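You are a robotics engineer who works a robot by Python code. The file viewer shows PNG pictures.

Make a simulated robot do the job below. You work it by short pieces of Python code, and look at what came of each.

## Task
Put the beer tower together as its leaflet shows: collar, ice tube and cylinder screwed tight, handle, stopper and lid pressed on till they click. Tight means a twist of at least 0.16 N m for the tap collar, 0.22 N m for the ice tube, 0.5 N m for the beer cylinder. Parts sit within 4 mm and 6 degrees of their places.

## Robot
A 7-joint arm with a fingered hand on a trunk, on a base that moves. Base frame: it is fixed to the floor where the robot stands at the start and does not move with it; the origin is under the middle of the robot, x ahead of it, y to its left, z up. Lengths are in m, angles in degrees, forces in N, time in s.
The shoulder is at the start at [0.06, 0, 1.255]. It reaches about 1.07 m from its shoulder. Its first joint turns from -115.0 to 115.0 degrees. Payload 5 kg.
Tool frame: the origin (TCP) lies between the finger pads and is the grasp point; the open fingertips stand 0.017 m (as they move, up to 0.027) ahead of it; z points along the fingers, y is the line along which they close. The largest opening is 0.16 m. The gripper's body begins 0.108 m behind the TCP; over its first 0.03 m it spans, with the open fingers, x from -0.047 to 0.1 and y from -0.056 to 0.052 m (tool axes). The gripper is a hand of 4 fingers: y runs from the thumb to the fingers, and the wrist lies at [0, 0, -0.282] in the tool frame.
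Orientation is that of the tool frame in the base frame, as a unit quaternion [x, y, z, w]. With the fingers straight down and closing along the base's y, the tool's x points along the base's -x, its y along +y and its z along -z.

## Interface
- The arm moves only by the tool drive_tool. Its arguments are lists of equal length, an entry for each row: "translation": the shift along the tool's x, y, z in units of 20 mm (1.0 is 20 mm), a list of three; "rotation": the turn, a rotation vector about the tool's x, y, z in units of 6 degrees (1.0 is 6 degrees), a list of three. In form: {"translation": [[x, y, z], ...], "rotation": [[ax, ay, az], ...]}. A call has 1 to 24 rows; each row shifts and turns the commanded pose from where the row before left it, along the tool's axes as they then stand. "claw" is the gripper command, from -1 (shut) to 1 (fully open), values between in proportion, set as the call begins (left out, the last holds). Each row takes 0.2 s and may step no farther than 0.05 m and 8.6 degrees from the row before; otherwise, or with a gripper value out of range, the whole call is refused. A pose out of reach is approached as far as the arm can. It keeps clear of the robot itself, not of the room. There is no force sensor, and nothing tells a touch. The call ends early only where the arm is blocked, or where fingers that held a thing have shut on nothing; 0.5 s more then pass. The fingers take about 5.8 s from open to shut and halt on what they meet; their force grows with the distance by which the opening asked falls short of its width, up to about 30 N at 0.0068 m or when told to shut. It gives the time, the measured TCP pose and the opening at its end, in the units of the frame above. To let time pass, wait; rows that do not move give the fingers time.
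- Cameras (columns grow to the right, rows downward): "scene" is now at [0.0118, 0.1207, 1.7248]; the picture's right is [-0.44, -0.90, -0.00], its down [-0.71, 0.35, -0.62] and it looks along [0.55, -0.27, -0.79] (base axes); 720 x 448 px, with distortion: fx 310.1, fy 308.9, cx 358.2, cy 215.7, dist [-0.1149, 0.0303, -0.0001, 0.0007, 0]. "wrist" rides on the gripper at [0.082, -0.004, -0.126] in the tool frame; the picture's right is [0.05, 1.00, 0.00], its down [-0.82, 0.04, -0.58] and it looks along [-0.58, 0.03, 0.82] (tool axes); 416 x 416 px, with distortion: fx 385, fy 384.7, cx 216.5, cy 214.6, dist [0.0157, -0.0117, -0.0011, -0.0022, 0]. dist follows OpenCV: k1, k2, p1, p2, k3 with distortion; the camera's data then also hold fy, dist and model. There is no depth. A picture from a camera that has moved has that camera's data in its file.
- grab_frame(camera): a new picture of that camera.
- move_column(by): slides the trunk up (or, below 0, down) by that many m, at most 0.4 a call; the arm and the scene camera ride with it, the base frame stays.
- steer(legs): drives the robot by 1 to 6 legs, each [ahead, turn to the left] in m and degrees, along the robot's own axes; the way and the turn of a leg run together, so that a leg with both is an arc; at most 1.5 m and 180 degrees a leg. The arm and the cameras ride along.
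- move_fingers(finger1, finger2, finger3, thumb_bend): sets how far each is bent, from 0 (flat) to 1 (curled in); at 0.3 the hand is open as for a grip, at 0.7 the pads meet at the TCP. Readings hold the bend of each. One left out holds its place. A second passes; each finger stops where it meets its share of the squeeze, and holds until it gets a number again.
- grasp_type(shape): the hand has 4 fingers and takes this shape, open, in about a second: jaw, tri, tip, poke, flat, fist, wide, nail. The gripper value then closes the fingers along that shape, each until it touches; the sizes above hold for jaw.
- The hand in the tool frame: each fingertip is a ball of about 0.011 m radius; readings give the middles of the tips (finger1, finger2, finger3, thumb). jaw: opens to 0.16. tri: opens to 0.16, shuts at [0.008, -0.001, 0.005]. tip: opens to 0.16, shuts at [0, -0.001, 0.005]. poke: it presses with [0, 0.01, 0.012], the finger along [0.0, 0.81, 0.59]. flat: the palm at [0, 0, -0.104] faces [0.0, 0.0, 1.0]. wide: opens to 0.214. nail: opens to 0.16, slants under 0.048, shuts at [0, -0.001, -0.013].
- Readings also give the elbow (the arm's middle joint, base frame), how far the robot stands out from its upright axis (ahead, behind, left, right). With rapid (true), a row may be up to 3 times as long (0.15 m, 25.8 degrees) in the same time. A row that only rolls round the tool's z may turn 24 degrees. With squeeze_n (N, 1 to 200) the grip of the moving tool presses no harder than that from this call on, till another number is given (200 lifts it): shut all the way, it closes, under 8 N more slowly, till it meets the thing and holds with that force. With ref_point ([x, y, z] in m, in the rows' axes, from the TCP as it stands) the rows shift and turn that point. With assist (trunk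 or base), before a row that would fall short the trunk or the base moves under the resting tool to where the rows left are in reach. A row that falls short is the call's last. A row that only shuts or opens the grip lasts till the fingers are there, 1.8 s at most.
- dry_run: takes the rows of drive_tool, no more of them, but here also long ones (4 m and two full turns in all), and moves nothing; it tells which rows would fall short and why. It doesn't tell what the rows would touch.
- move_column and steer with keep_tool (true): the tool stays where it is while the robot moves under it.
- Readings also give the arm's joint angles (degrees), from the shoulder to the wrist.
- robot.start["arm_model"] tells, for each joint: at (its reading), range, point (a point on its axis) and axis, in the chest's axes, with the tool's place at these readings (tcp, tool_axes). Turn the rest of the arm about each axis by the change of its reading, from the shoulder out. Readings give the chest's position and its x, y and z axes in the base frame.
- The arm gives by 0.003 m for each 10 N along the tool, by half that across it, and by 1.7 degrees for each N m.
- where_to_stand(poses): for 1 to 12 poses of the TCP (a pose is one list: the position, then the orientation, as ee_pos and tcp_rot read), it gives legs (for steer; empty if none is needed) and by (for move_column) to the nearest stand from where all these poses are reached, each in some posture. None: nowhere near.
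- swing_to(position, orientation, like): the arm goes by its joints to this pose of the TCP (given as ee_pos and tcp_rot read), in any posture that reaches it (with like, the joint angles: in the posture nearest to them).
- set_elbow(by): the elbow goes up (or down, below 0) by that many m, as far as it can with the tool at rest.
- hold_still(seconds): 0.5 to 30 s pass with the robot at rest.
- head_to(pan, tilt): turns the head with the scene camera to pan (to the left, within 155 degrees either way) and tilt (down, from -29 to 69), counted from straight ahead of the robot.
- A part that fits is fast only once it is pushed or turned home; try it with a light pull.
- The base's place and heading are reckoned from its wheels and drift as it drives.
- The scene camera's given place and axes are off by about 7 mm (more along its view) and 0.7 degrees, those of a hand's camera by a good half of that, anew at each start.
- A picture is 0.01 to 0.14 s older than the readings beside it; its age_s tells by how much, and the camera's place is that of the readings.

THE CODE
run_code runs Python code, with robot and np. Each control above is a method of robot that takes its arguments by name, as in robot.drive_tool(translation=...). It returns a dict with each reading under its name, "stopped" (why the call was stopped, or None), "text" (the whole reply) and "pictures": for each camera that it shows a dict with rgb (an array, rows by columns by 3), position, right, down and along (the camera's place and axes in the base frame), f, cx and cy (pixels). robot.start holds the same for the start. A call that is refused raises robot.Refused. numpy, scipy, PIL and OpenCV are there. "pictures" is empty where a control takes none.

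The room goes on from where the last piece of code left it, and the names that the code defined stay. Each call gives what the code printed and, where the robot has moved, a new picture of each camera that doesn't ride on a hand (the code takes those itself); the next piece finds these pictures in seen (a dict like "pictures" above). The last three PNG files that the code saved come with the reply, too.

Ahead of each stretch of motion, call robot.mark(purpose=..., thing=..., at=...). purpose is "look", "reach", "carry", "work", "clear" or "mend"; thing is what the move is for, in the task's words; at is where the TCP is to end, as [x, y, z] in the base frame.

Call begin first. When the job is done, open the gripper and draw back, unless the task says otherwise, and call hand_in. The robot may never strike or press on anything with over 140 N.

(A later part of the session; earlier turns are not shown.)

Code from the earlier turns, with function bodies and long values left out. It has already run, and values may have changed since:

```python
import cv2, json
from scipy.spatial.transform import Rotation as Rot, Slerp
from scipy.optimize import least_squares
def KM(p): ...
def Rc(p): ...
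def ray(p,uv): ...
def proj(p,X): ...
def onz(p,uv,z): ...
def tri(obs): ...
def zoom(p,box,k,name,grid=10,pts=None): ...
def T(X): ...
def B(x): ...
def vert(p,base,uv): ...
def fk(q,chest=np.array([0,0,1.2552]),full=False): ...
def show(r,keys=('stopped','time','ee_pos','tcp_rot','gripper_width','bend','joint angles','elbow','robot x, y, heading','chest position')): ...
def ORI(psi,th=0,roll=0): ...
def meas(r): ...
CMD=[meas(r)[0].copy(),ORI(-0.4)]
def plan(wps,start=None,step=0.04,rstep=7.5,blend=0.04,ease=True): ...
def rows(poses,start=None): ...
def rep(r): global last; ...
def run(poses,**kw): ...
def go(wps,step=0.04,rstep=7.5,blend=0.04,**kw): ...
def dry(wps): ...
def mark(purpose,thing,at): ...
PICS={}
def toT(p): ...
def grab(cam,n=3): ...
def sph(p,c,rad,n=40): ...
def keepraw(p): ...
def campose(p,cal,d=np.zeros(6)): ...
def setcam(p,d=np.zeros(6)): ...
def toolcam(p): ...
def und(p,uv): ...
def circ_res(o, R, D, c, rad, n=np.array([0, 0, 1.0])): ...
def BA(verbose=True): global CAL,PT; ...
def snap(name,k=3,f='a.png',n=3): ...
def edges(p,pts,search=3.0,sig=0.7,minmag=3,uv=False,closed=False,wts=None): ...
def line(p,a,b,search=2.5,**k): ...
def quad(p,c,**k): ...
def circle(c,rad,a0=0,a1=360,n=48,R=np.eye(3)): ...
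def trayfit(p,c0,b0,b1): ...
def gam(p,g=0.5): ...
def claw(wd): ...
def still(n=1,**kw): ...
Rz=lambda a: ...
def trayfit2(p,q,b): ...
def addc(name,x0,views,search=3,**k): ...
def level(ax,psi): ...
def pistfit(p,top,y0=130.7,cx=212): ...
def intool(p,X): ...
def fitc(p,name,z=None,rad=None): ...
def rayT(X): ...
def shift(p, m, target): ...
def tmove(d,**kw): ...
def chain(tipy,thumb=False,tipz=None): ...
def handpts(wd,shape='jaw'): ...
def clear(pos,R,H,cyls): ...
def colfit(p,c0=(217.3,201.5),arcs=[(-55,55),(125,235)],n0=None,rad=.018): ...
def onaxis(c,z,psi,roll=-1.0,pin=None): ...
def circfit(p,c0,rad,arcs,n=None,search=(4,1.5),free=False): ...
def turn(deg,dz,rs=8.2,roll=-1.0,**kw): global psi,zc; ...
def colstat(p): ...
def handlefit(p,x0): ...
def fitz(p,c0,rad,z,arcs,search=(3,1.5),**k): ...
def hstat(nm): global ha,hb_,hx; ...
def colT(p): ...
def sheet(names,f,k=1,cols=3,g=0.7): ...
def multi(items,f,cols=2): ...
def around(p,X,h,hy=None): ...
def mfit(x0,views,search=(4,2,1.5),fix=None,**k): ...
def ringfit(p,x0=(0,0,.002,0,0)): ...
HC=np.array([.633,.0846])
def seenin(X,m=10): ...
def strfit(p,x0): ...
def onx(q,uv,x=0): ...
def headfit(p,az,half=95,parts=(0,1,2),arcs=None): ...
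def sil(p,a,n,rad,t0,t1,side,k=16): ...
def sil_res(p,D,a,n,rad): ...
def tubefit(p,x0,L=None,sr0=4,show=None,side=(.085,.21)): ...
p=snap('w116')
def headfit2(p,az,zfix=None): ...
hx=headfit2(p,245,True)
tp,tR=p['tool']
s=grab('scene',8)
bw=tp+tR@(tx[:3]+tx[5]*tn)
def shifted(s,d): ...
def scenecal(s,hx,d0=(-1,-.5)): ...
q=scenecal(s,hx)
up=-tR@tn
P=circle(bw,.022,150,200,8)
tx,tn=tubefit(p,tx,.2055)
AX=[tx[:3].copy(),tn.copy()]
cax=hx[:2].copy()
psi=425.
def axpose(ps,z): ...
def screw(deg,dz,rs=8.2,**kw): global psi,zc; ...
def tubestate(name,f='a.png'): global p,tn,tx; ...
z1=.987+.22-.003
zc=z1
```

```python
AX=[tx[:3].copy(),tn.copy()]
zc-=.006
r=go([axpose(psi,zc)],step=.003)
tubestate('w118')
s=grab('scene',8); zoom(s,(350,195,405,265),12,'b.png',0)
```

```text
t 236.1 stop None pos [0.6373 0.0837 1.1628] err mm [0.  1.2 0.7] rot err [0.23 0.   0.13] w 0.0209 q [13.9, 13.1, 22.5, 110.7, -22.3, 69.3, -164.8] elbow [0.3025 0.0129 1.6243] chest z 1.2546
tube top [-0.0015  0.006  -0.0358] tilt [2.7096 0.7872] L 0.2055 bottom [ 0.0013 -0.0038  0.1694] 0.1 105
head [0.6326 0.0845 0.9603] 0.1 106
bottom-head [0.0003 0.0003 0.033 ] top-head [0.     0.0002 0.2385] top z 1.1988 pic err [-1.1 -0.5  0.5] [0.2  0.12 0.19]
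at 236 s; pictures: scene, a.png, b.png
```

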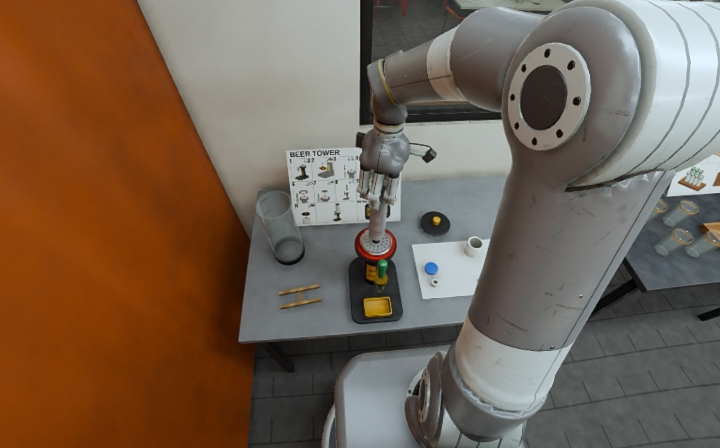

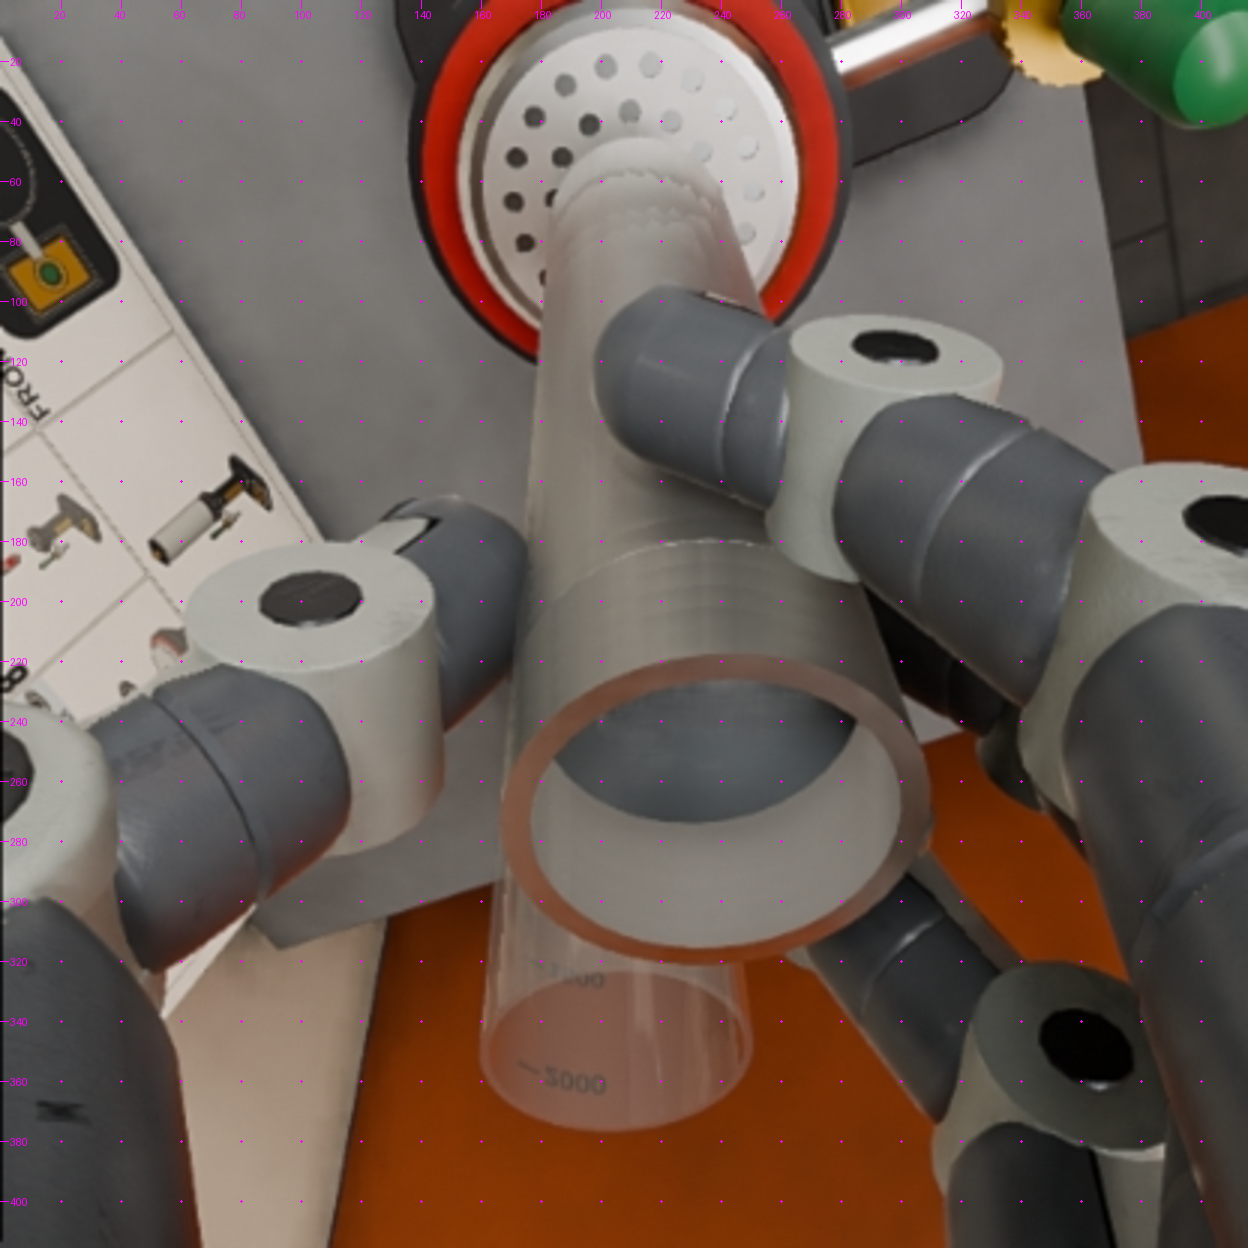

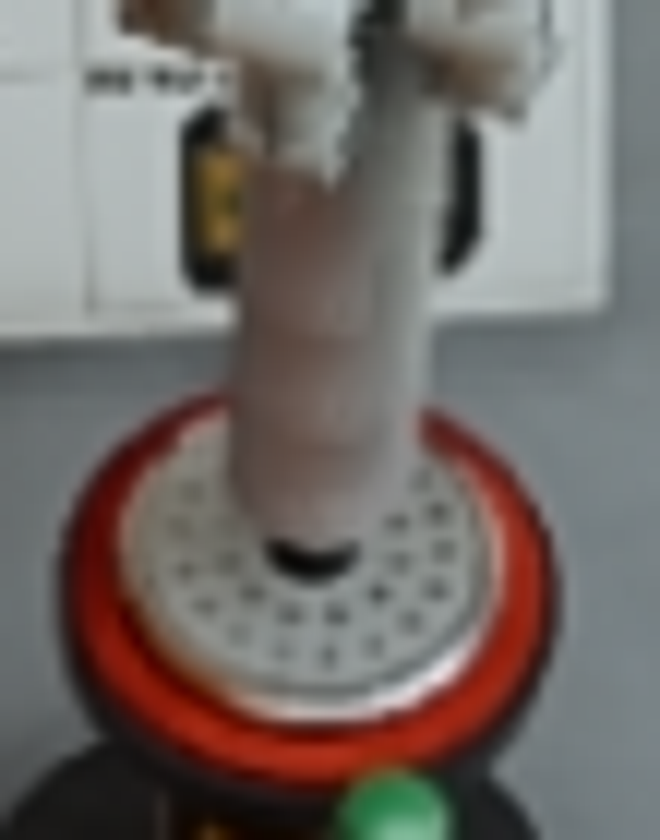

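```python
zc-=.003
r=go([axpose(psi,zc)],step=.003)
tubestate('w119')
def flow(a,b,box):
    A=cv2.cvtColor(a['rgb'],cv2.COLOR_RGB2GRAY).astype(np.float32);Bm=cv2.cvtColor(b['rgb'],cv2.COLOR_RGB2GRAY).astype(np.float32)
    W=np.array([[1,0,box[0]],[0,1,box[1]]],np.float32)
    _,W=cv2.findTransformECC(A[box[1]:box[3],box[0]:box[2]],Bm,W,cv2.MOTION_TRANSLATION,(3,100,1e-6),None,3); return (W[:,2]-box[:2]).round(2)
print(flow(PICS['w118'],p,(375,5,410,50)),flow(PICS['w118'],p,(190,225,280,325)))
X=np.array([.5135,.0857,1.049]); print(proj(p,X)-proj(p,X-[0,0,.003]))
```

```text
t 236.4 stop None pos [0.6373 0.0837 1.1624] err mm [0.  1.2 3.3] rot err [0.23 0.   0.24] w 0.0211 q [13.9, 13.1, 22.5, 110.7, -22.3, 69.1, -164.6] elbow [0.3025 0.0129 1.6243] chest z 1.2547
tube top [-0.0015  0.0059 -0.0362] tilt [2.6145 0.8513] L 0.2055 bottom [ 0.0015 -0.0035  0.1691] 0.12 104
head [0.6326 0.0845 0.9603] 0.1 105
bottom-head [0.0002 0.0003 0.033 ] top-head [0.0001 0.0001 0.2385] top z 1.1988 pic err [-1.1 -0.4  3.2] [0.21 0.02 0.16]
[ 0.74 -0.12] [0.18 0.74]
[[2.3895 1.003 ]]
at 236 s; pictures: scene, a.png
```

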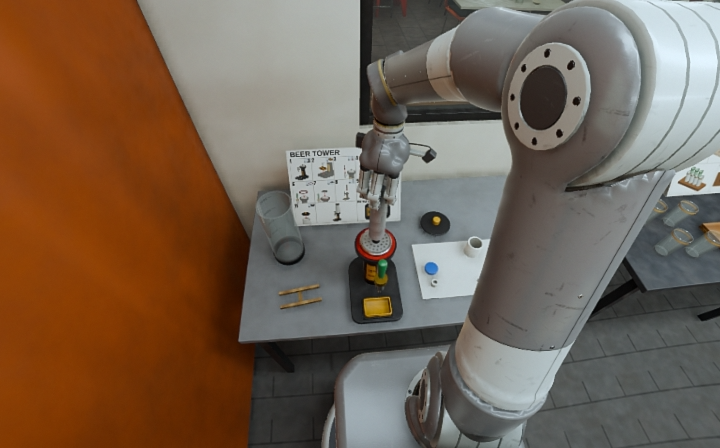

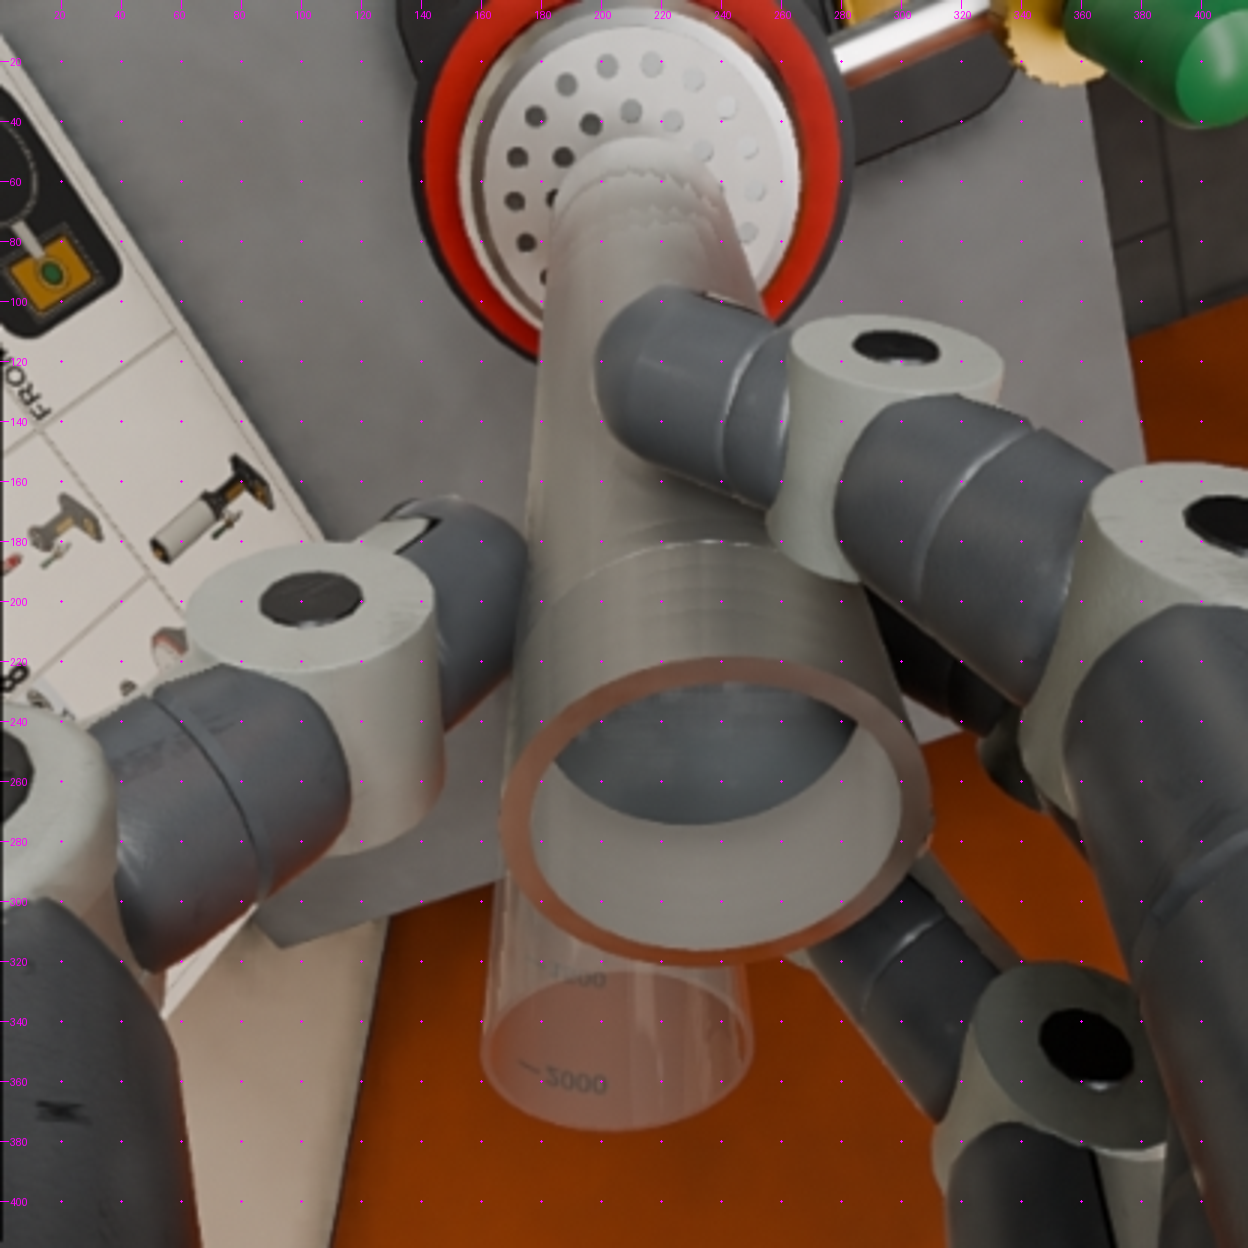

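```python
AX=[tx[:3].copy(),tn.copy()]; zc+=.0006
cax=cax+np.array([-.0001,-.0001])
mark('work','ice tube',axpose(psi-330,zc)[0])
r=screw(165,0.0)
tubestate('w120','b.png')
if abs(np.degrees(Rot.from_matrix(meas(r)[1]@CMD[1].T).as_rotvec()[2]))<.7 and not r['stopped']:
    r=screw(165,-.0006)
    tubestate('w121')
```

```text
t 241.0 stop None pos [0.629  0.0848 1.1609] err mm [-0.7 -1.9  1.7] rot err [-0.11  0.04  0.08] w 0.0212 q [-3.5, 8.8, 6.0, 115.5, -20.2, 62.8, 3.9] elbow [0.2717 0.0359 1.6305] chest z 1.2546
psi 260.0 zc 1.1956 [0.0016, 0.0338, 0.0059, -0.0276] [170.0, -180.0]
tube top [-0.0016  0.0068 -0.0363] tilt [2.589  0.7647] L 0.2055 bottom [ 0.0012 -0.0025  0.169 ] 0.15 107
head [0.6329 0.0843 0.9613] 0.1 101
bottom-head [ 0.0001 -0.0006  0.0316] top-head [-0.0001 -0.0005  0.2371] top z 1.1984 pic err [-1.8 -1.   2.7] [ 0.06 -0.05  0.04]
t 245.6 stop None pos [0.6383 0.0849 1.1604] err mm [0.2 0.6 1.8] rot err [ 0.33  0.35 -0.05] w 0.0212 q [-18.3, 13.5, -12.9, 109.7, -14.6, 70.6, 158.3] elbow [0.298  0.0583 1.625 ] chest z 1.2545
psi 95.0 zc 1.195 [0.0016, 0.0338, 0.0059, -0.0276] [10.0, -340.0]
tube top [-0.0016  0.0066 -0.0366] tilt [2.764 1.082] L 0.2055 bottom [ 0.0022 -0.0033  0.1687] 0.11 105
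head [0.6327 0.0863 0.9606] 0.1 104
bottom-head [0.     0.0003 0.0316] top-head [ 0.0002 -0.0002  0.2371] top z 1.1976 pic err [-0.4  1.3  2.2] [ 0.38  0.22 -0.08]
at 246 s; pictures: scene, b.png, a.png
```

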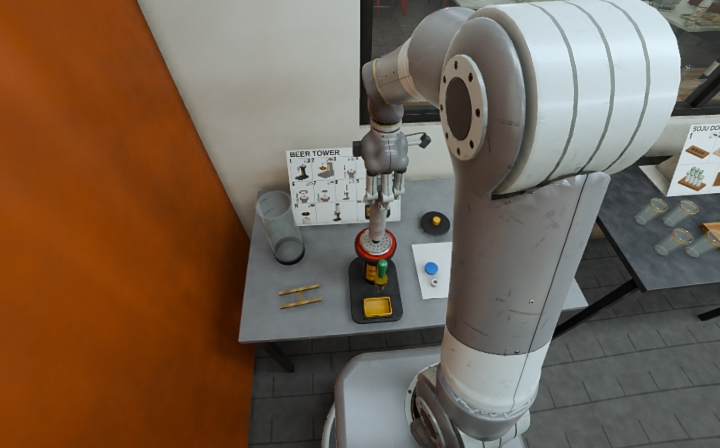

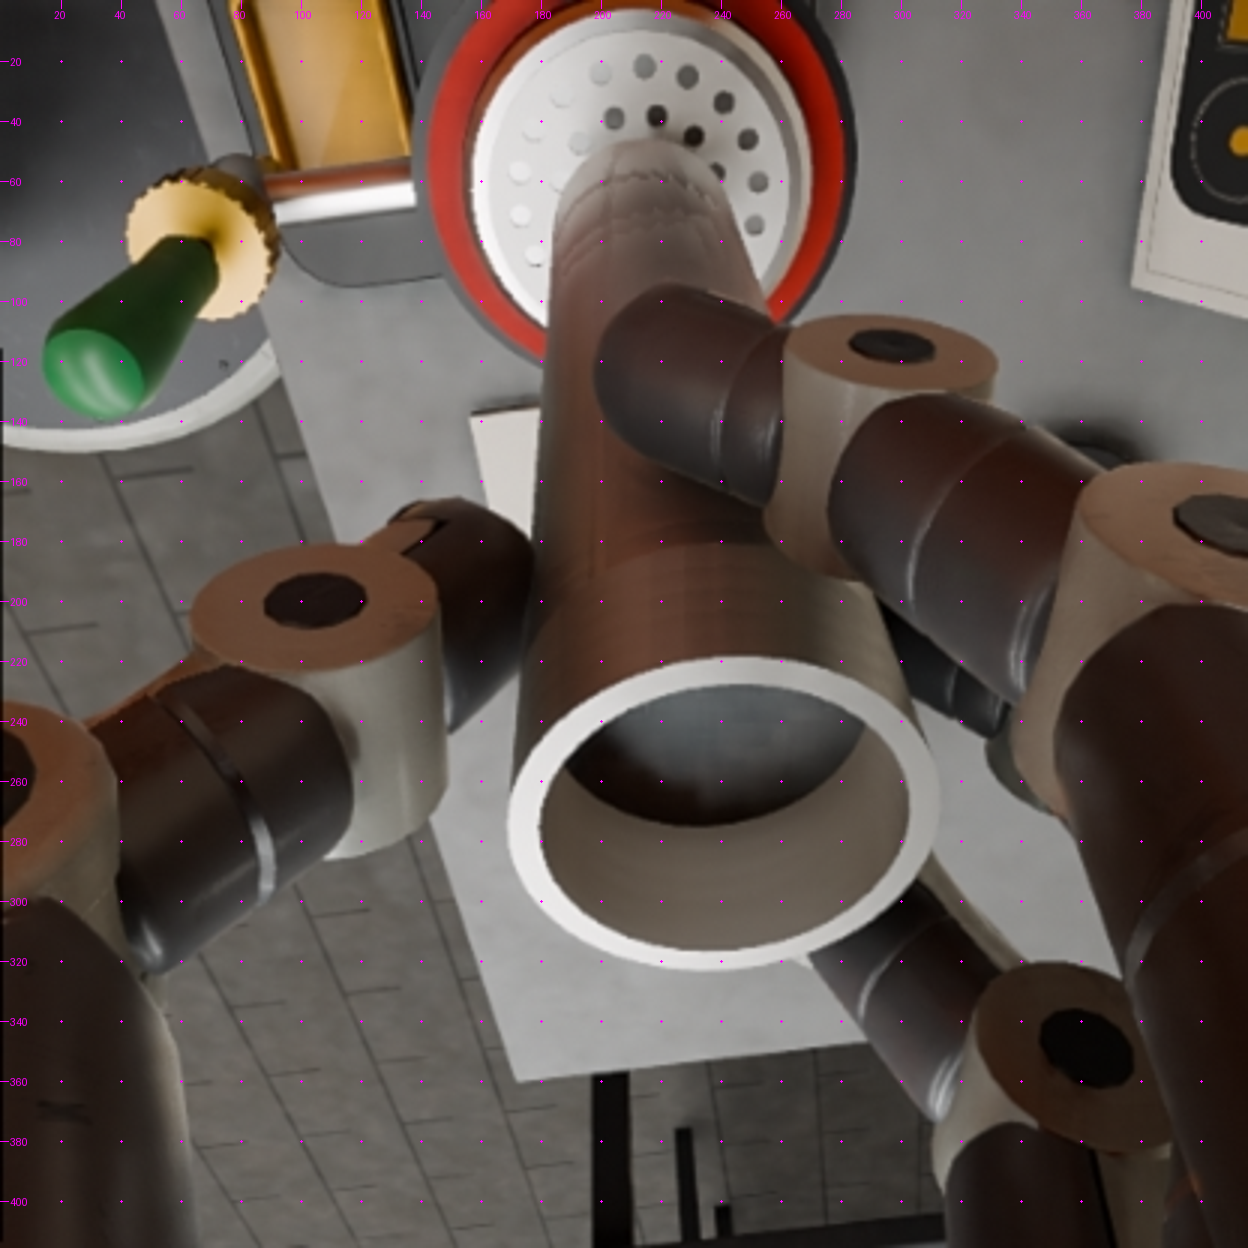

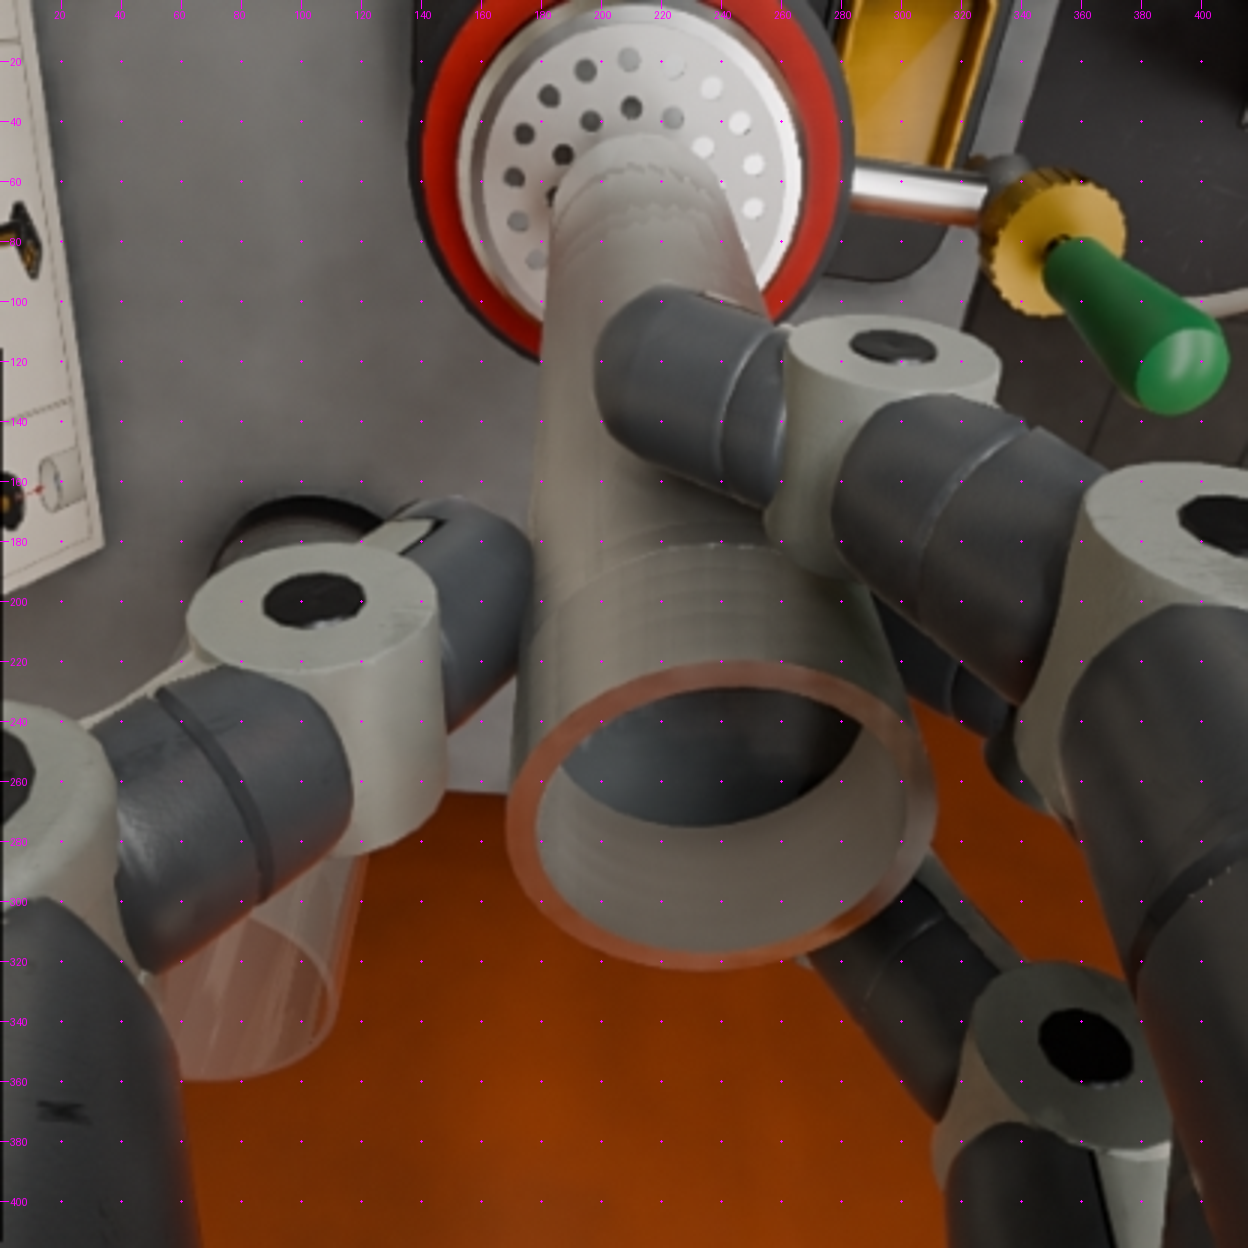

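```python
zc+=.002
r=run([axpose(psi,zc)],claw=claw(.06))
r=still(1,claw=claw(.06)); print(r['fingertips'])
if min(f[1] for f in r['fingertips'][:3])<.03: r=still(1,claw=claw(.06)); print(r['fingertips'])
tubestate('w122','b.png')
n1=Rot.from_rotvec(np.radians([1.5,.75,0])).as_matrix()[:,2]
AX=[np.array([-.0004,.0015,.005])-.0415*n1,n1]
r=screw(-330,0,rs=20,rapid=True)
tx[:3]=AX[0]; tx[3:5]=np.radians([1.5,.75])
tubestate('w123')
```

```text
t 246.2 stop None pos [0.638  0.0851 1.1604] err mm [-0.1  0.7 -0.2] rot err [ 0.33  0.35 -0.05] w 0.0247 q [-18.3, 13.4, -12.9, 109.7, -14.7, 70.6, 158.3] elbow [0.298  0.0583 1.625 ] chest z 1.2545
t 247.2 stop None pos [0.6367 0.0847 1.1618] err mm [-1.4  0.3  1.2] rot err [0.33 0.34 0.04] w 0.0611 q [-18.3, 13.5, -12.9, 109.7, -14.8, 70.7, 158.2] elbow [0.298  0.0583 1.625 ] chest z 1.2545
[[0.0299, 0.0412, 0.0057], [-0.0005, 0.0419, 0.0073], [-0.0298, 0.0408, 0.0054], [0.0003, -0.0429, 0.0041]]
tube top [-0.0013  0.0056 -0.0367] tilt [2.9347 1.0542] L 0.2055 bottom [ 0.0025 -0.005   0.1685] 0.12 106
head [0.6325 0.0849 0.961 ] 0.09 102
bottom-head [0.     0.0003 0.0317] top-head [ 0.0004 -0.0002  0.2372] top z 1.1981 pic err [-1.5  0.1  0.6] [0.31 0.45 0.17]
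t 251.2 stop None pos [0.6339 0.0834 1.1602] err mm [-1.1 -0.4 -0.3] rot err [-0.09  0.17  0.39] w 0.0606 q [12.4, 12.4, 21.4, 111.8, -22.2, 67.8, -163.8] elbow [0.2958 0.0152 1.6256] chest z 1.2545
psi 425.0 zc 1.197 [0.0412, 0.0401, 0.0408, -0.0429] [340.0, -10.0]
tube top [-0.001   0.0024 -0.0372] tilt [1.7315 0.5683] L 0.2055 bottom [ 0.001  -0.0038  0.1682] 0.11 104
head [0.6332 0.0842 0.9611] 0.1 108
bottom-head [0.0002 0.0003 0.032 ] top-head [0.0002 0.0003 0.2375] top z 1.1986 pic err [-0.7 -0.5  0.8] [-0.07  0.29  0.37]
at 251 s; pictures: scene, b.png, a.png
```

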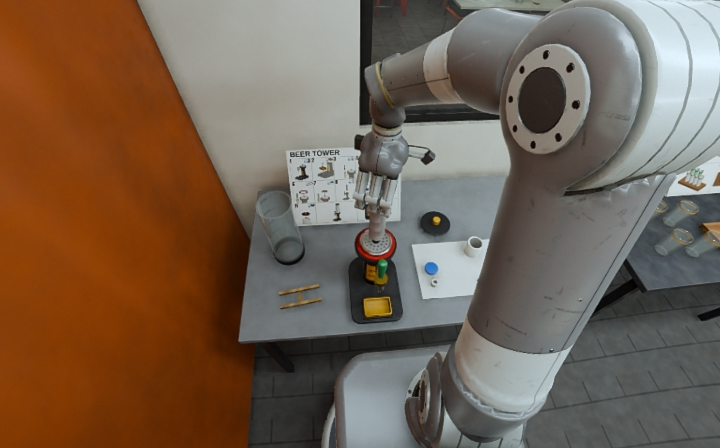

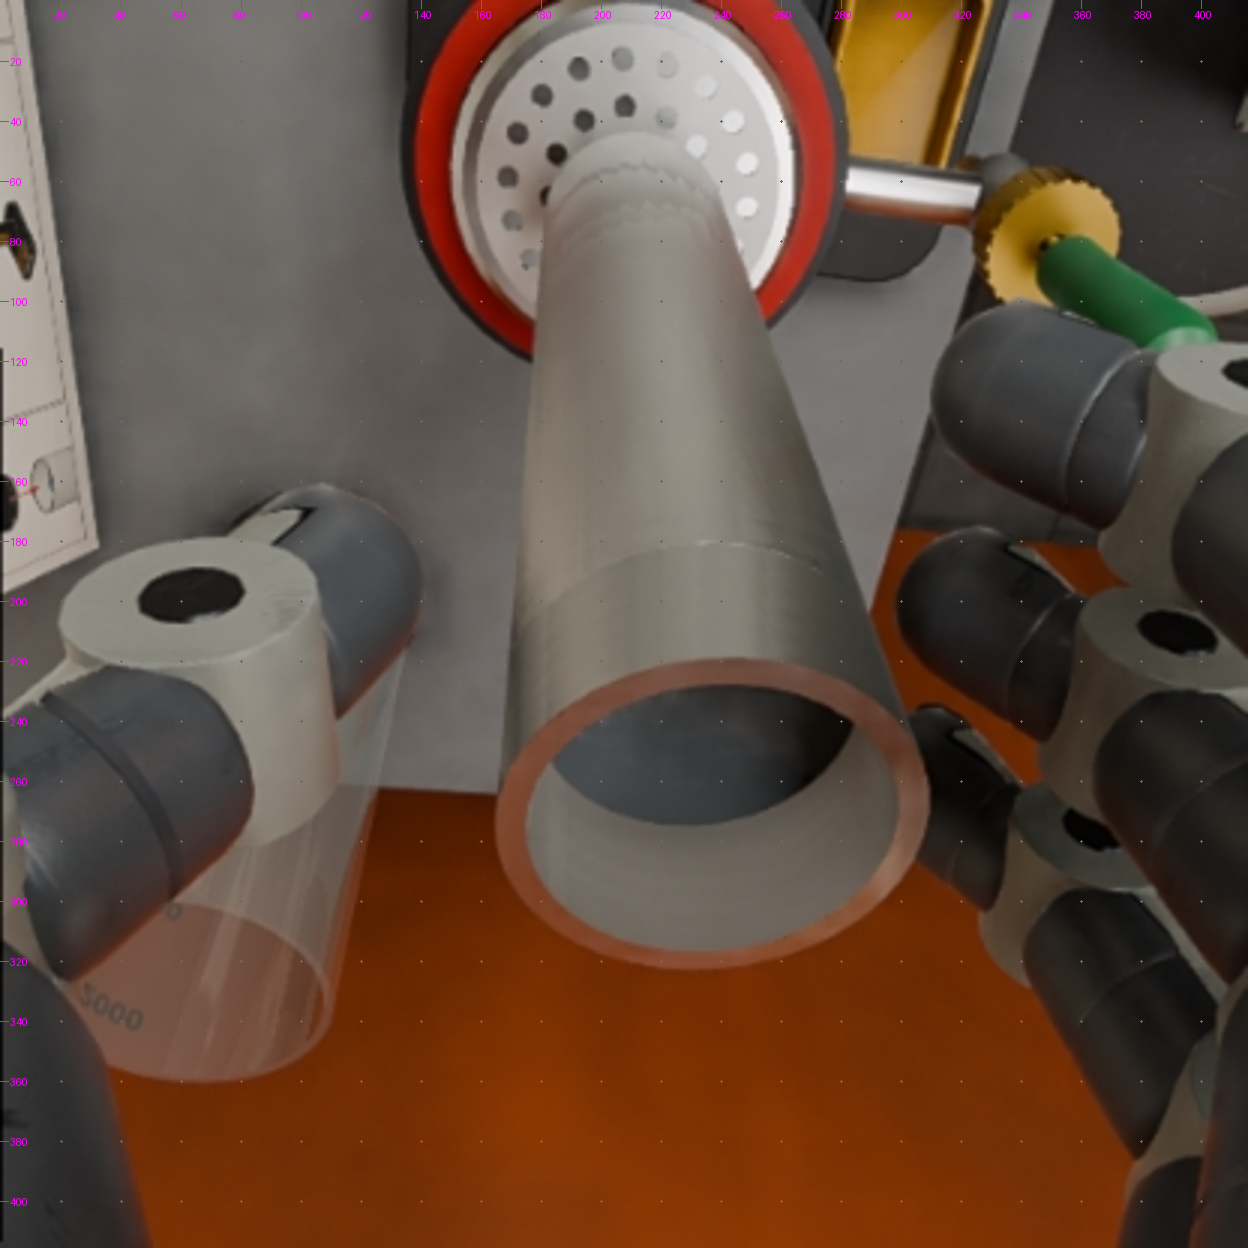

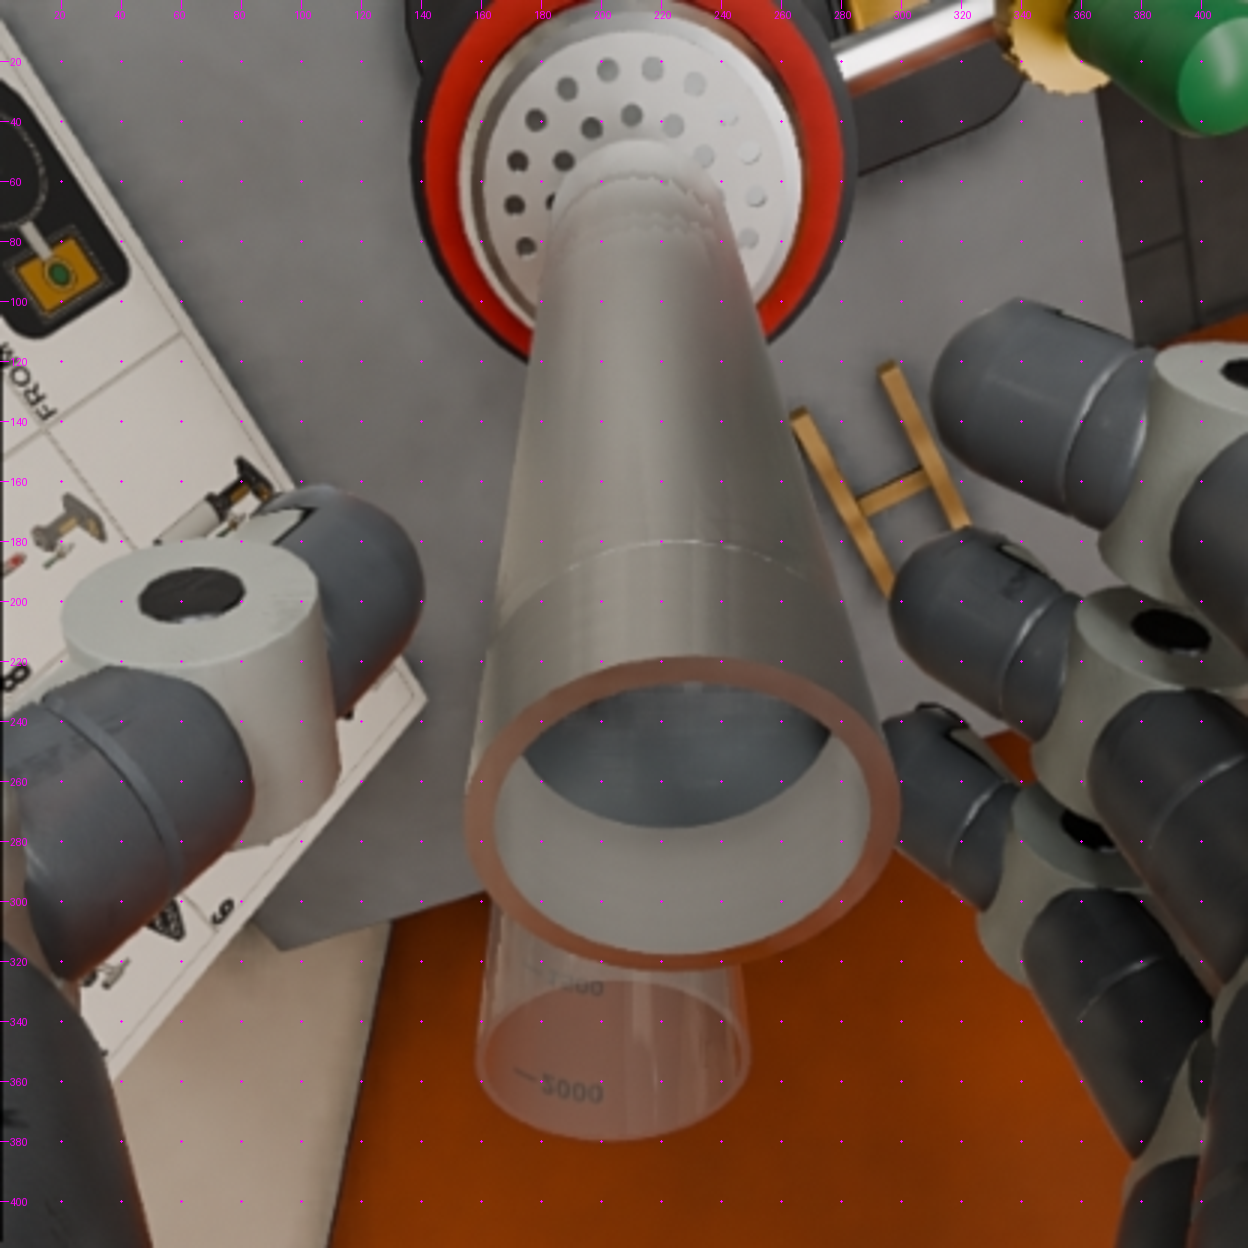

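```python
def zerr(r): return np.degrees(Rot.from_matrix(meas(r)[1]@CMD[1].T).as_rotvec()[2])
r=still(1,claw=claw(.028),squeeze_n=25); print(r['fingertips'])
r=screw(330,-.0016,rs=13.8,rapid=True)
tubestate('w124')
```

```text
t 252.5 stop None pos [0.6358 0.0835 1.16  ] err mm [ 0.7 -0.4 -0.5] rot err [-0.02  0.25  0.24] w 0.0329 q [12.4, 12.7, 21.3, 111.5, -22.2, 67.9, -163.8] elbow [0.2989 0.0145 1.6253] chest z 1.255
[[0.0299, 0.0172, 0.0032], [0.0008, 0.0338, 0.0068], [-0.0306, 0.0168, 0.0031], [0.0004, -0.0287, 0.0029]]
t 257.7 stop None pos [0.635  0.0844 1.1598] err mm [-0.4 -0.3  0.9] rot err [-0.17 -0.1   0.05] w 0.0313 q [-20.1, 12.4, -14.5, 111.4, -14.3, 68.1, 159.4] elbow [0.2934 0.06   1.6248] chest z 1.2543
psi 95.0 zc 1.1954 [0.0196, 0.0328, 0.0198, -0.0288] [10.0, -340.0]
tube top [-0.0011  0.0036 -0.0371] tilt [1.3634 0.5588] L 0.2055 bottom [ 0.0009 -0.0012  0.1683] 0.11 106
head [0.6342 0.0851 0.9611] 0.09 108
bottom-head [-0.0001  0.0003  0.0305] top-head [-0.0001  0.0002  0.236 ] top z 1.1971 pic err [1.5 0.2 1. ] [-0.14 -0.17  0.16]
at 258 s; pictures: scene, a.png
```

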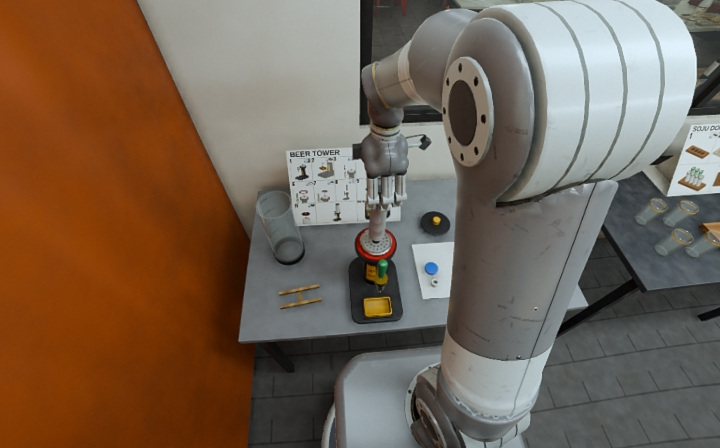

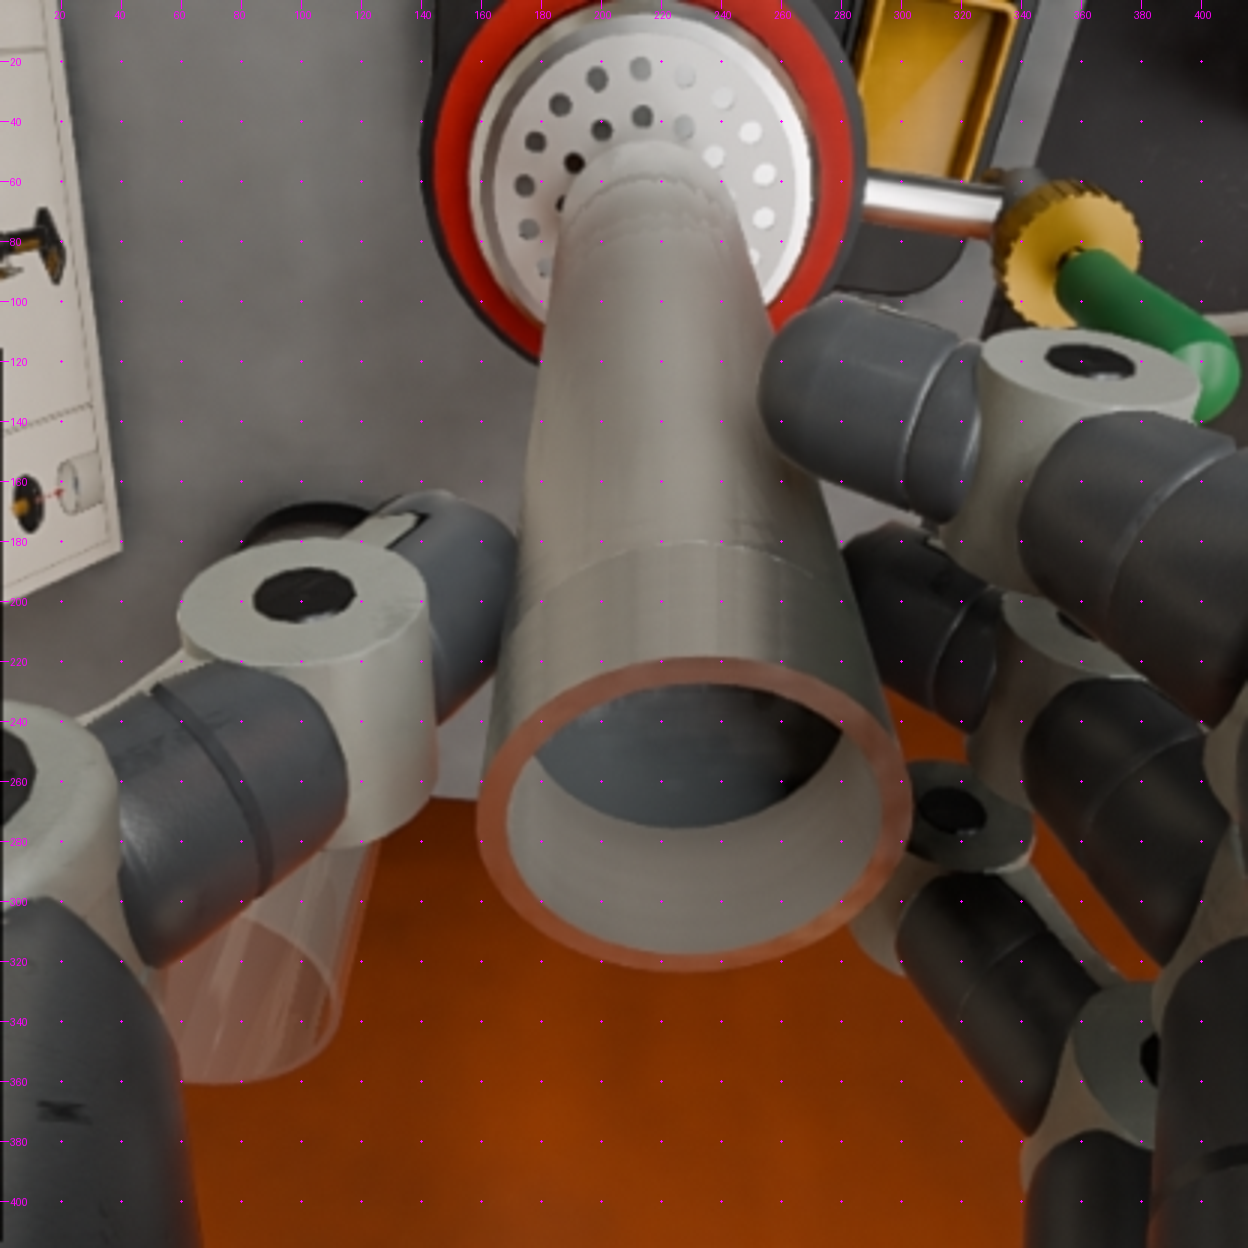

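```python
def windback(w=.058,deg=330):
    r=still(1,claw=claw(w)); 
    assert min(f[1] for f in r['fingertips'][:3])>w/2+.005, r['fingertips']
    return screw(-deg,0,rs=22,rapid=True)
AX[0]=AX[0]+[0,.0006,0]
r=windback()
tubestate('w125','b.png')
r=still(1,claw=claw(.028),squeeze_n=25); print(r['fingertips'])
r=screw(330,-.0014,rs=13.8,rapid=True)
tubestate('w126')
```

```text
t 259.1 stop None pos [0.635  0.0856 1.158 ] err mm [-0.4  0.9 -0.9] rot err [-0.06 -0.16  0.53] w 0.0576 q [-20.1, 12.3, -14.4, 111.7, -14.2, 67.9, 159.2] elbow [0.2958 0.0587 1.6216] chest z 1.2543
t 262.6 stop None pos [0.6356 0.0836 1.1589] err mm [ 0.1 -0.1  0.1] rot err [0.23 0.01 0.35] w 0.0576 q [14.4, 12.7, 23.4, 111.9, -22.4, 67.4, -163.4] elbow [0.2956 0.014  1.626 ] chest z 1.2545
psi 425.0 zc 1.1954 [0.0398, 0.0401, 0.0387, -0.042] [340.0, -10.0]
tube top [-0.0015  0.0029 -0.0372] tilt [1.6985 0.7982] L 0.2055 bottom [ 0.0014 -0.0032  0.1682] 0.15 102
head [0.6323 0.0847 0.962 ] 0.09 106
bottom-head [0.0003 0.0002 0.0308] top-head [0.0002 0.     0.2363] top z 1.1983 pic err [-1.8 -0.4  2.2] [0.18 0.14 0.42]
t 263.9 stop None pos [0.6374 0.0826 1.1593] err mm [ 1.8 -1.   0.5] rot err [0.23 0.34 0.03] w 0.0334 q [14.4, 12.9, 23.3, 111.6, -22.5, 67.5, -163.3] elbow [0.2997 0.0131 1.6234] chest z 1.2546
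[[0.0294, 0.0162, 0.0026], [-0.0001, 0.0332, 0.0064], [-0.0306, 0.0173, 0.0034], [0.0005, -0.0263, 0.0037]]
t 269.2 stop None pos [0.6363 0.0848 1.1587] err mm [0.2 0.1 1.3] rot err [0.05 0.04 0.12] w 0.0317 q [-19.2, 12.8, -13.6, 111.2, -14.3, 68.2, 159.3] elbow [0.2965 0.0582 1.6242] chest z 1.254
psi 95.0 zc 1.194 [0.0172, 0.0332, 0.0194, -0.0278] [10.0, -340.0]
tube top [-0.0015  0.0047 -0.0375] tilt [1.6514 0.7042] L 0.2055 bottom [ 0.001  -0.0012  0.1679] 0.1 107
head [0.6337 0.0853 0.9615] 0.1 105
bottom-head [-0.      0.0004  0.0291] top-head [-0.0002  0.0003  0.2346] top z 1.1961 pic err [1.2 0.1 1.1] [-0.03  0.1   0.07]
at 269 s; pictures: scene, b.png, a.png
```

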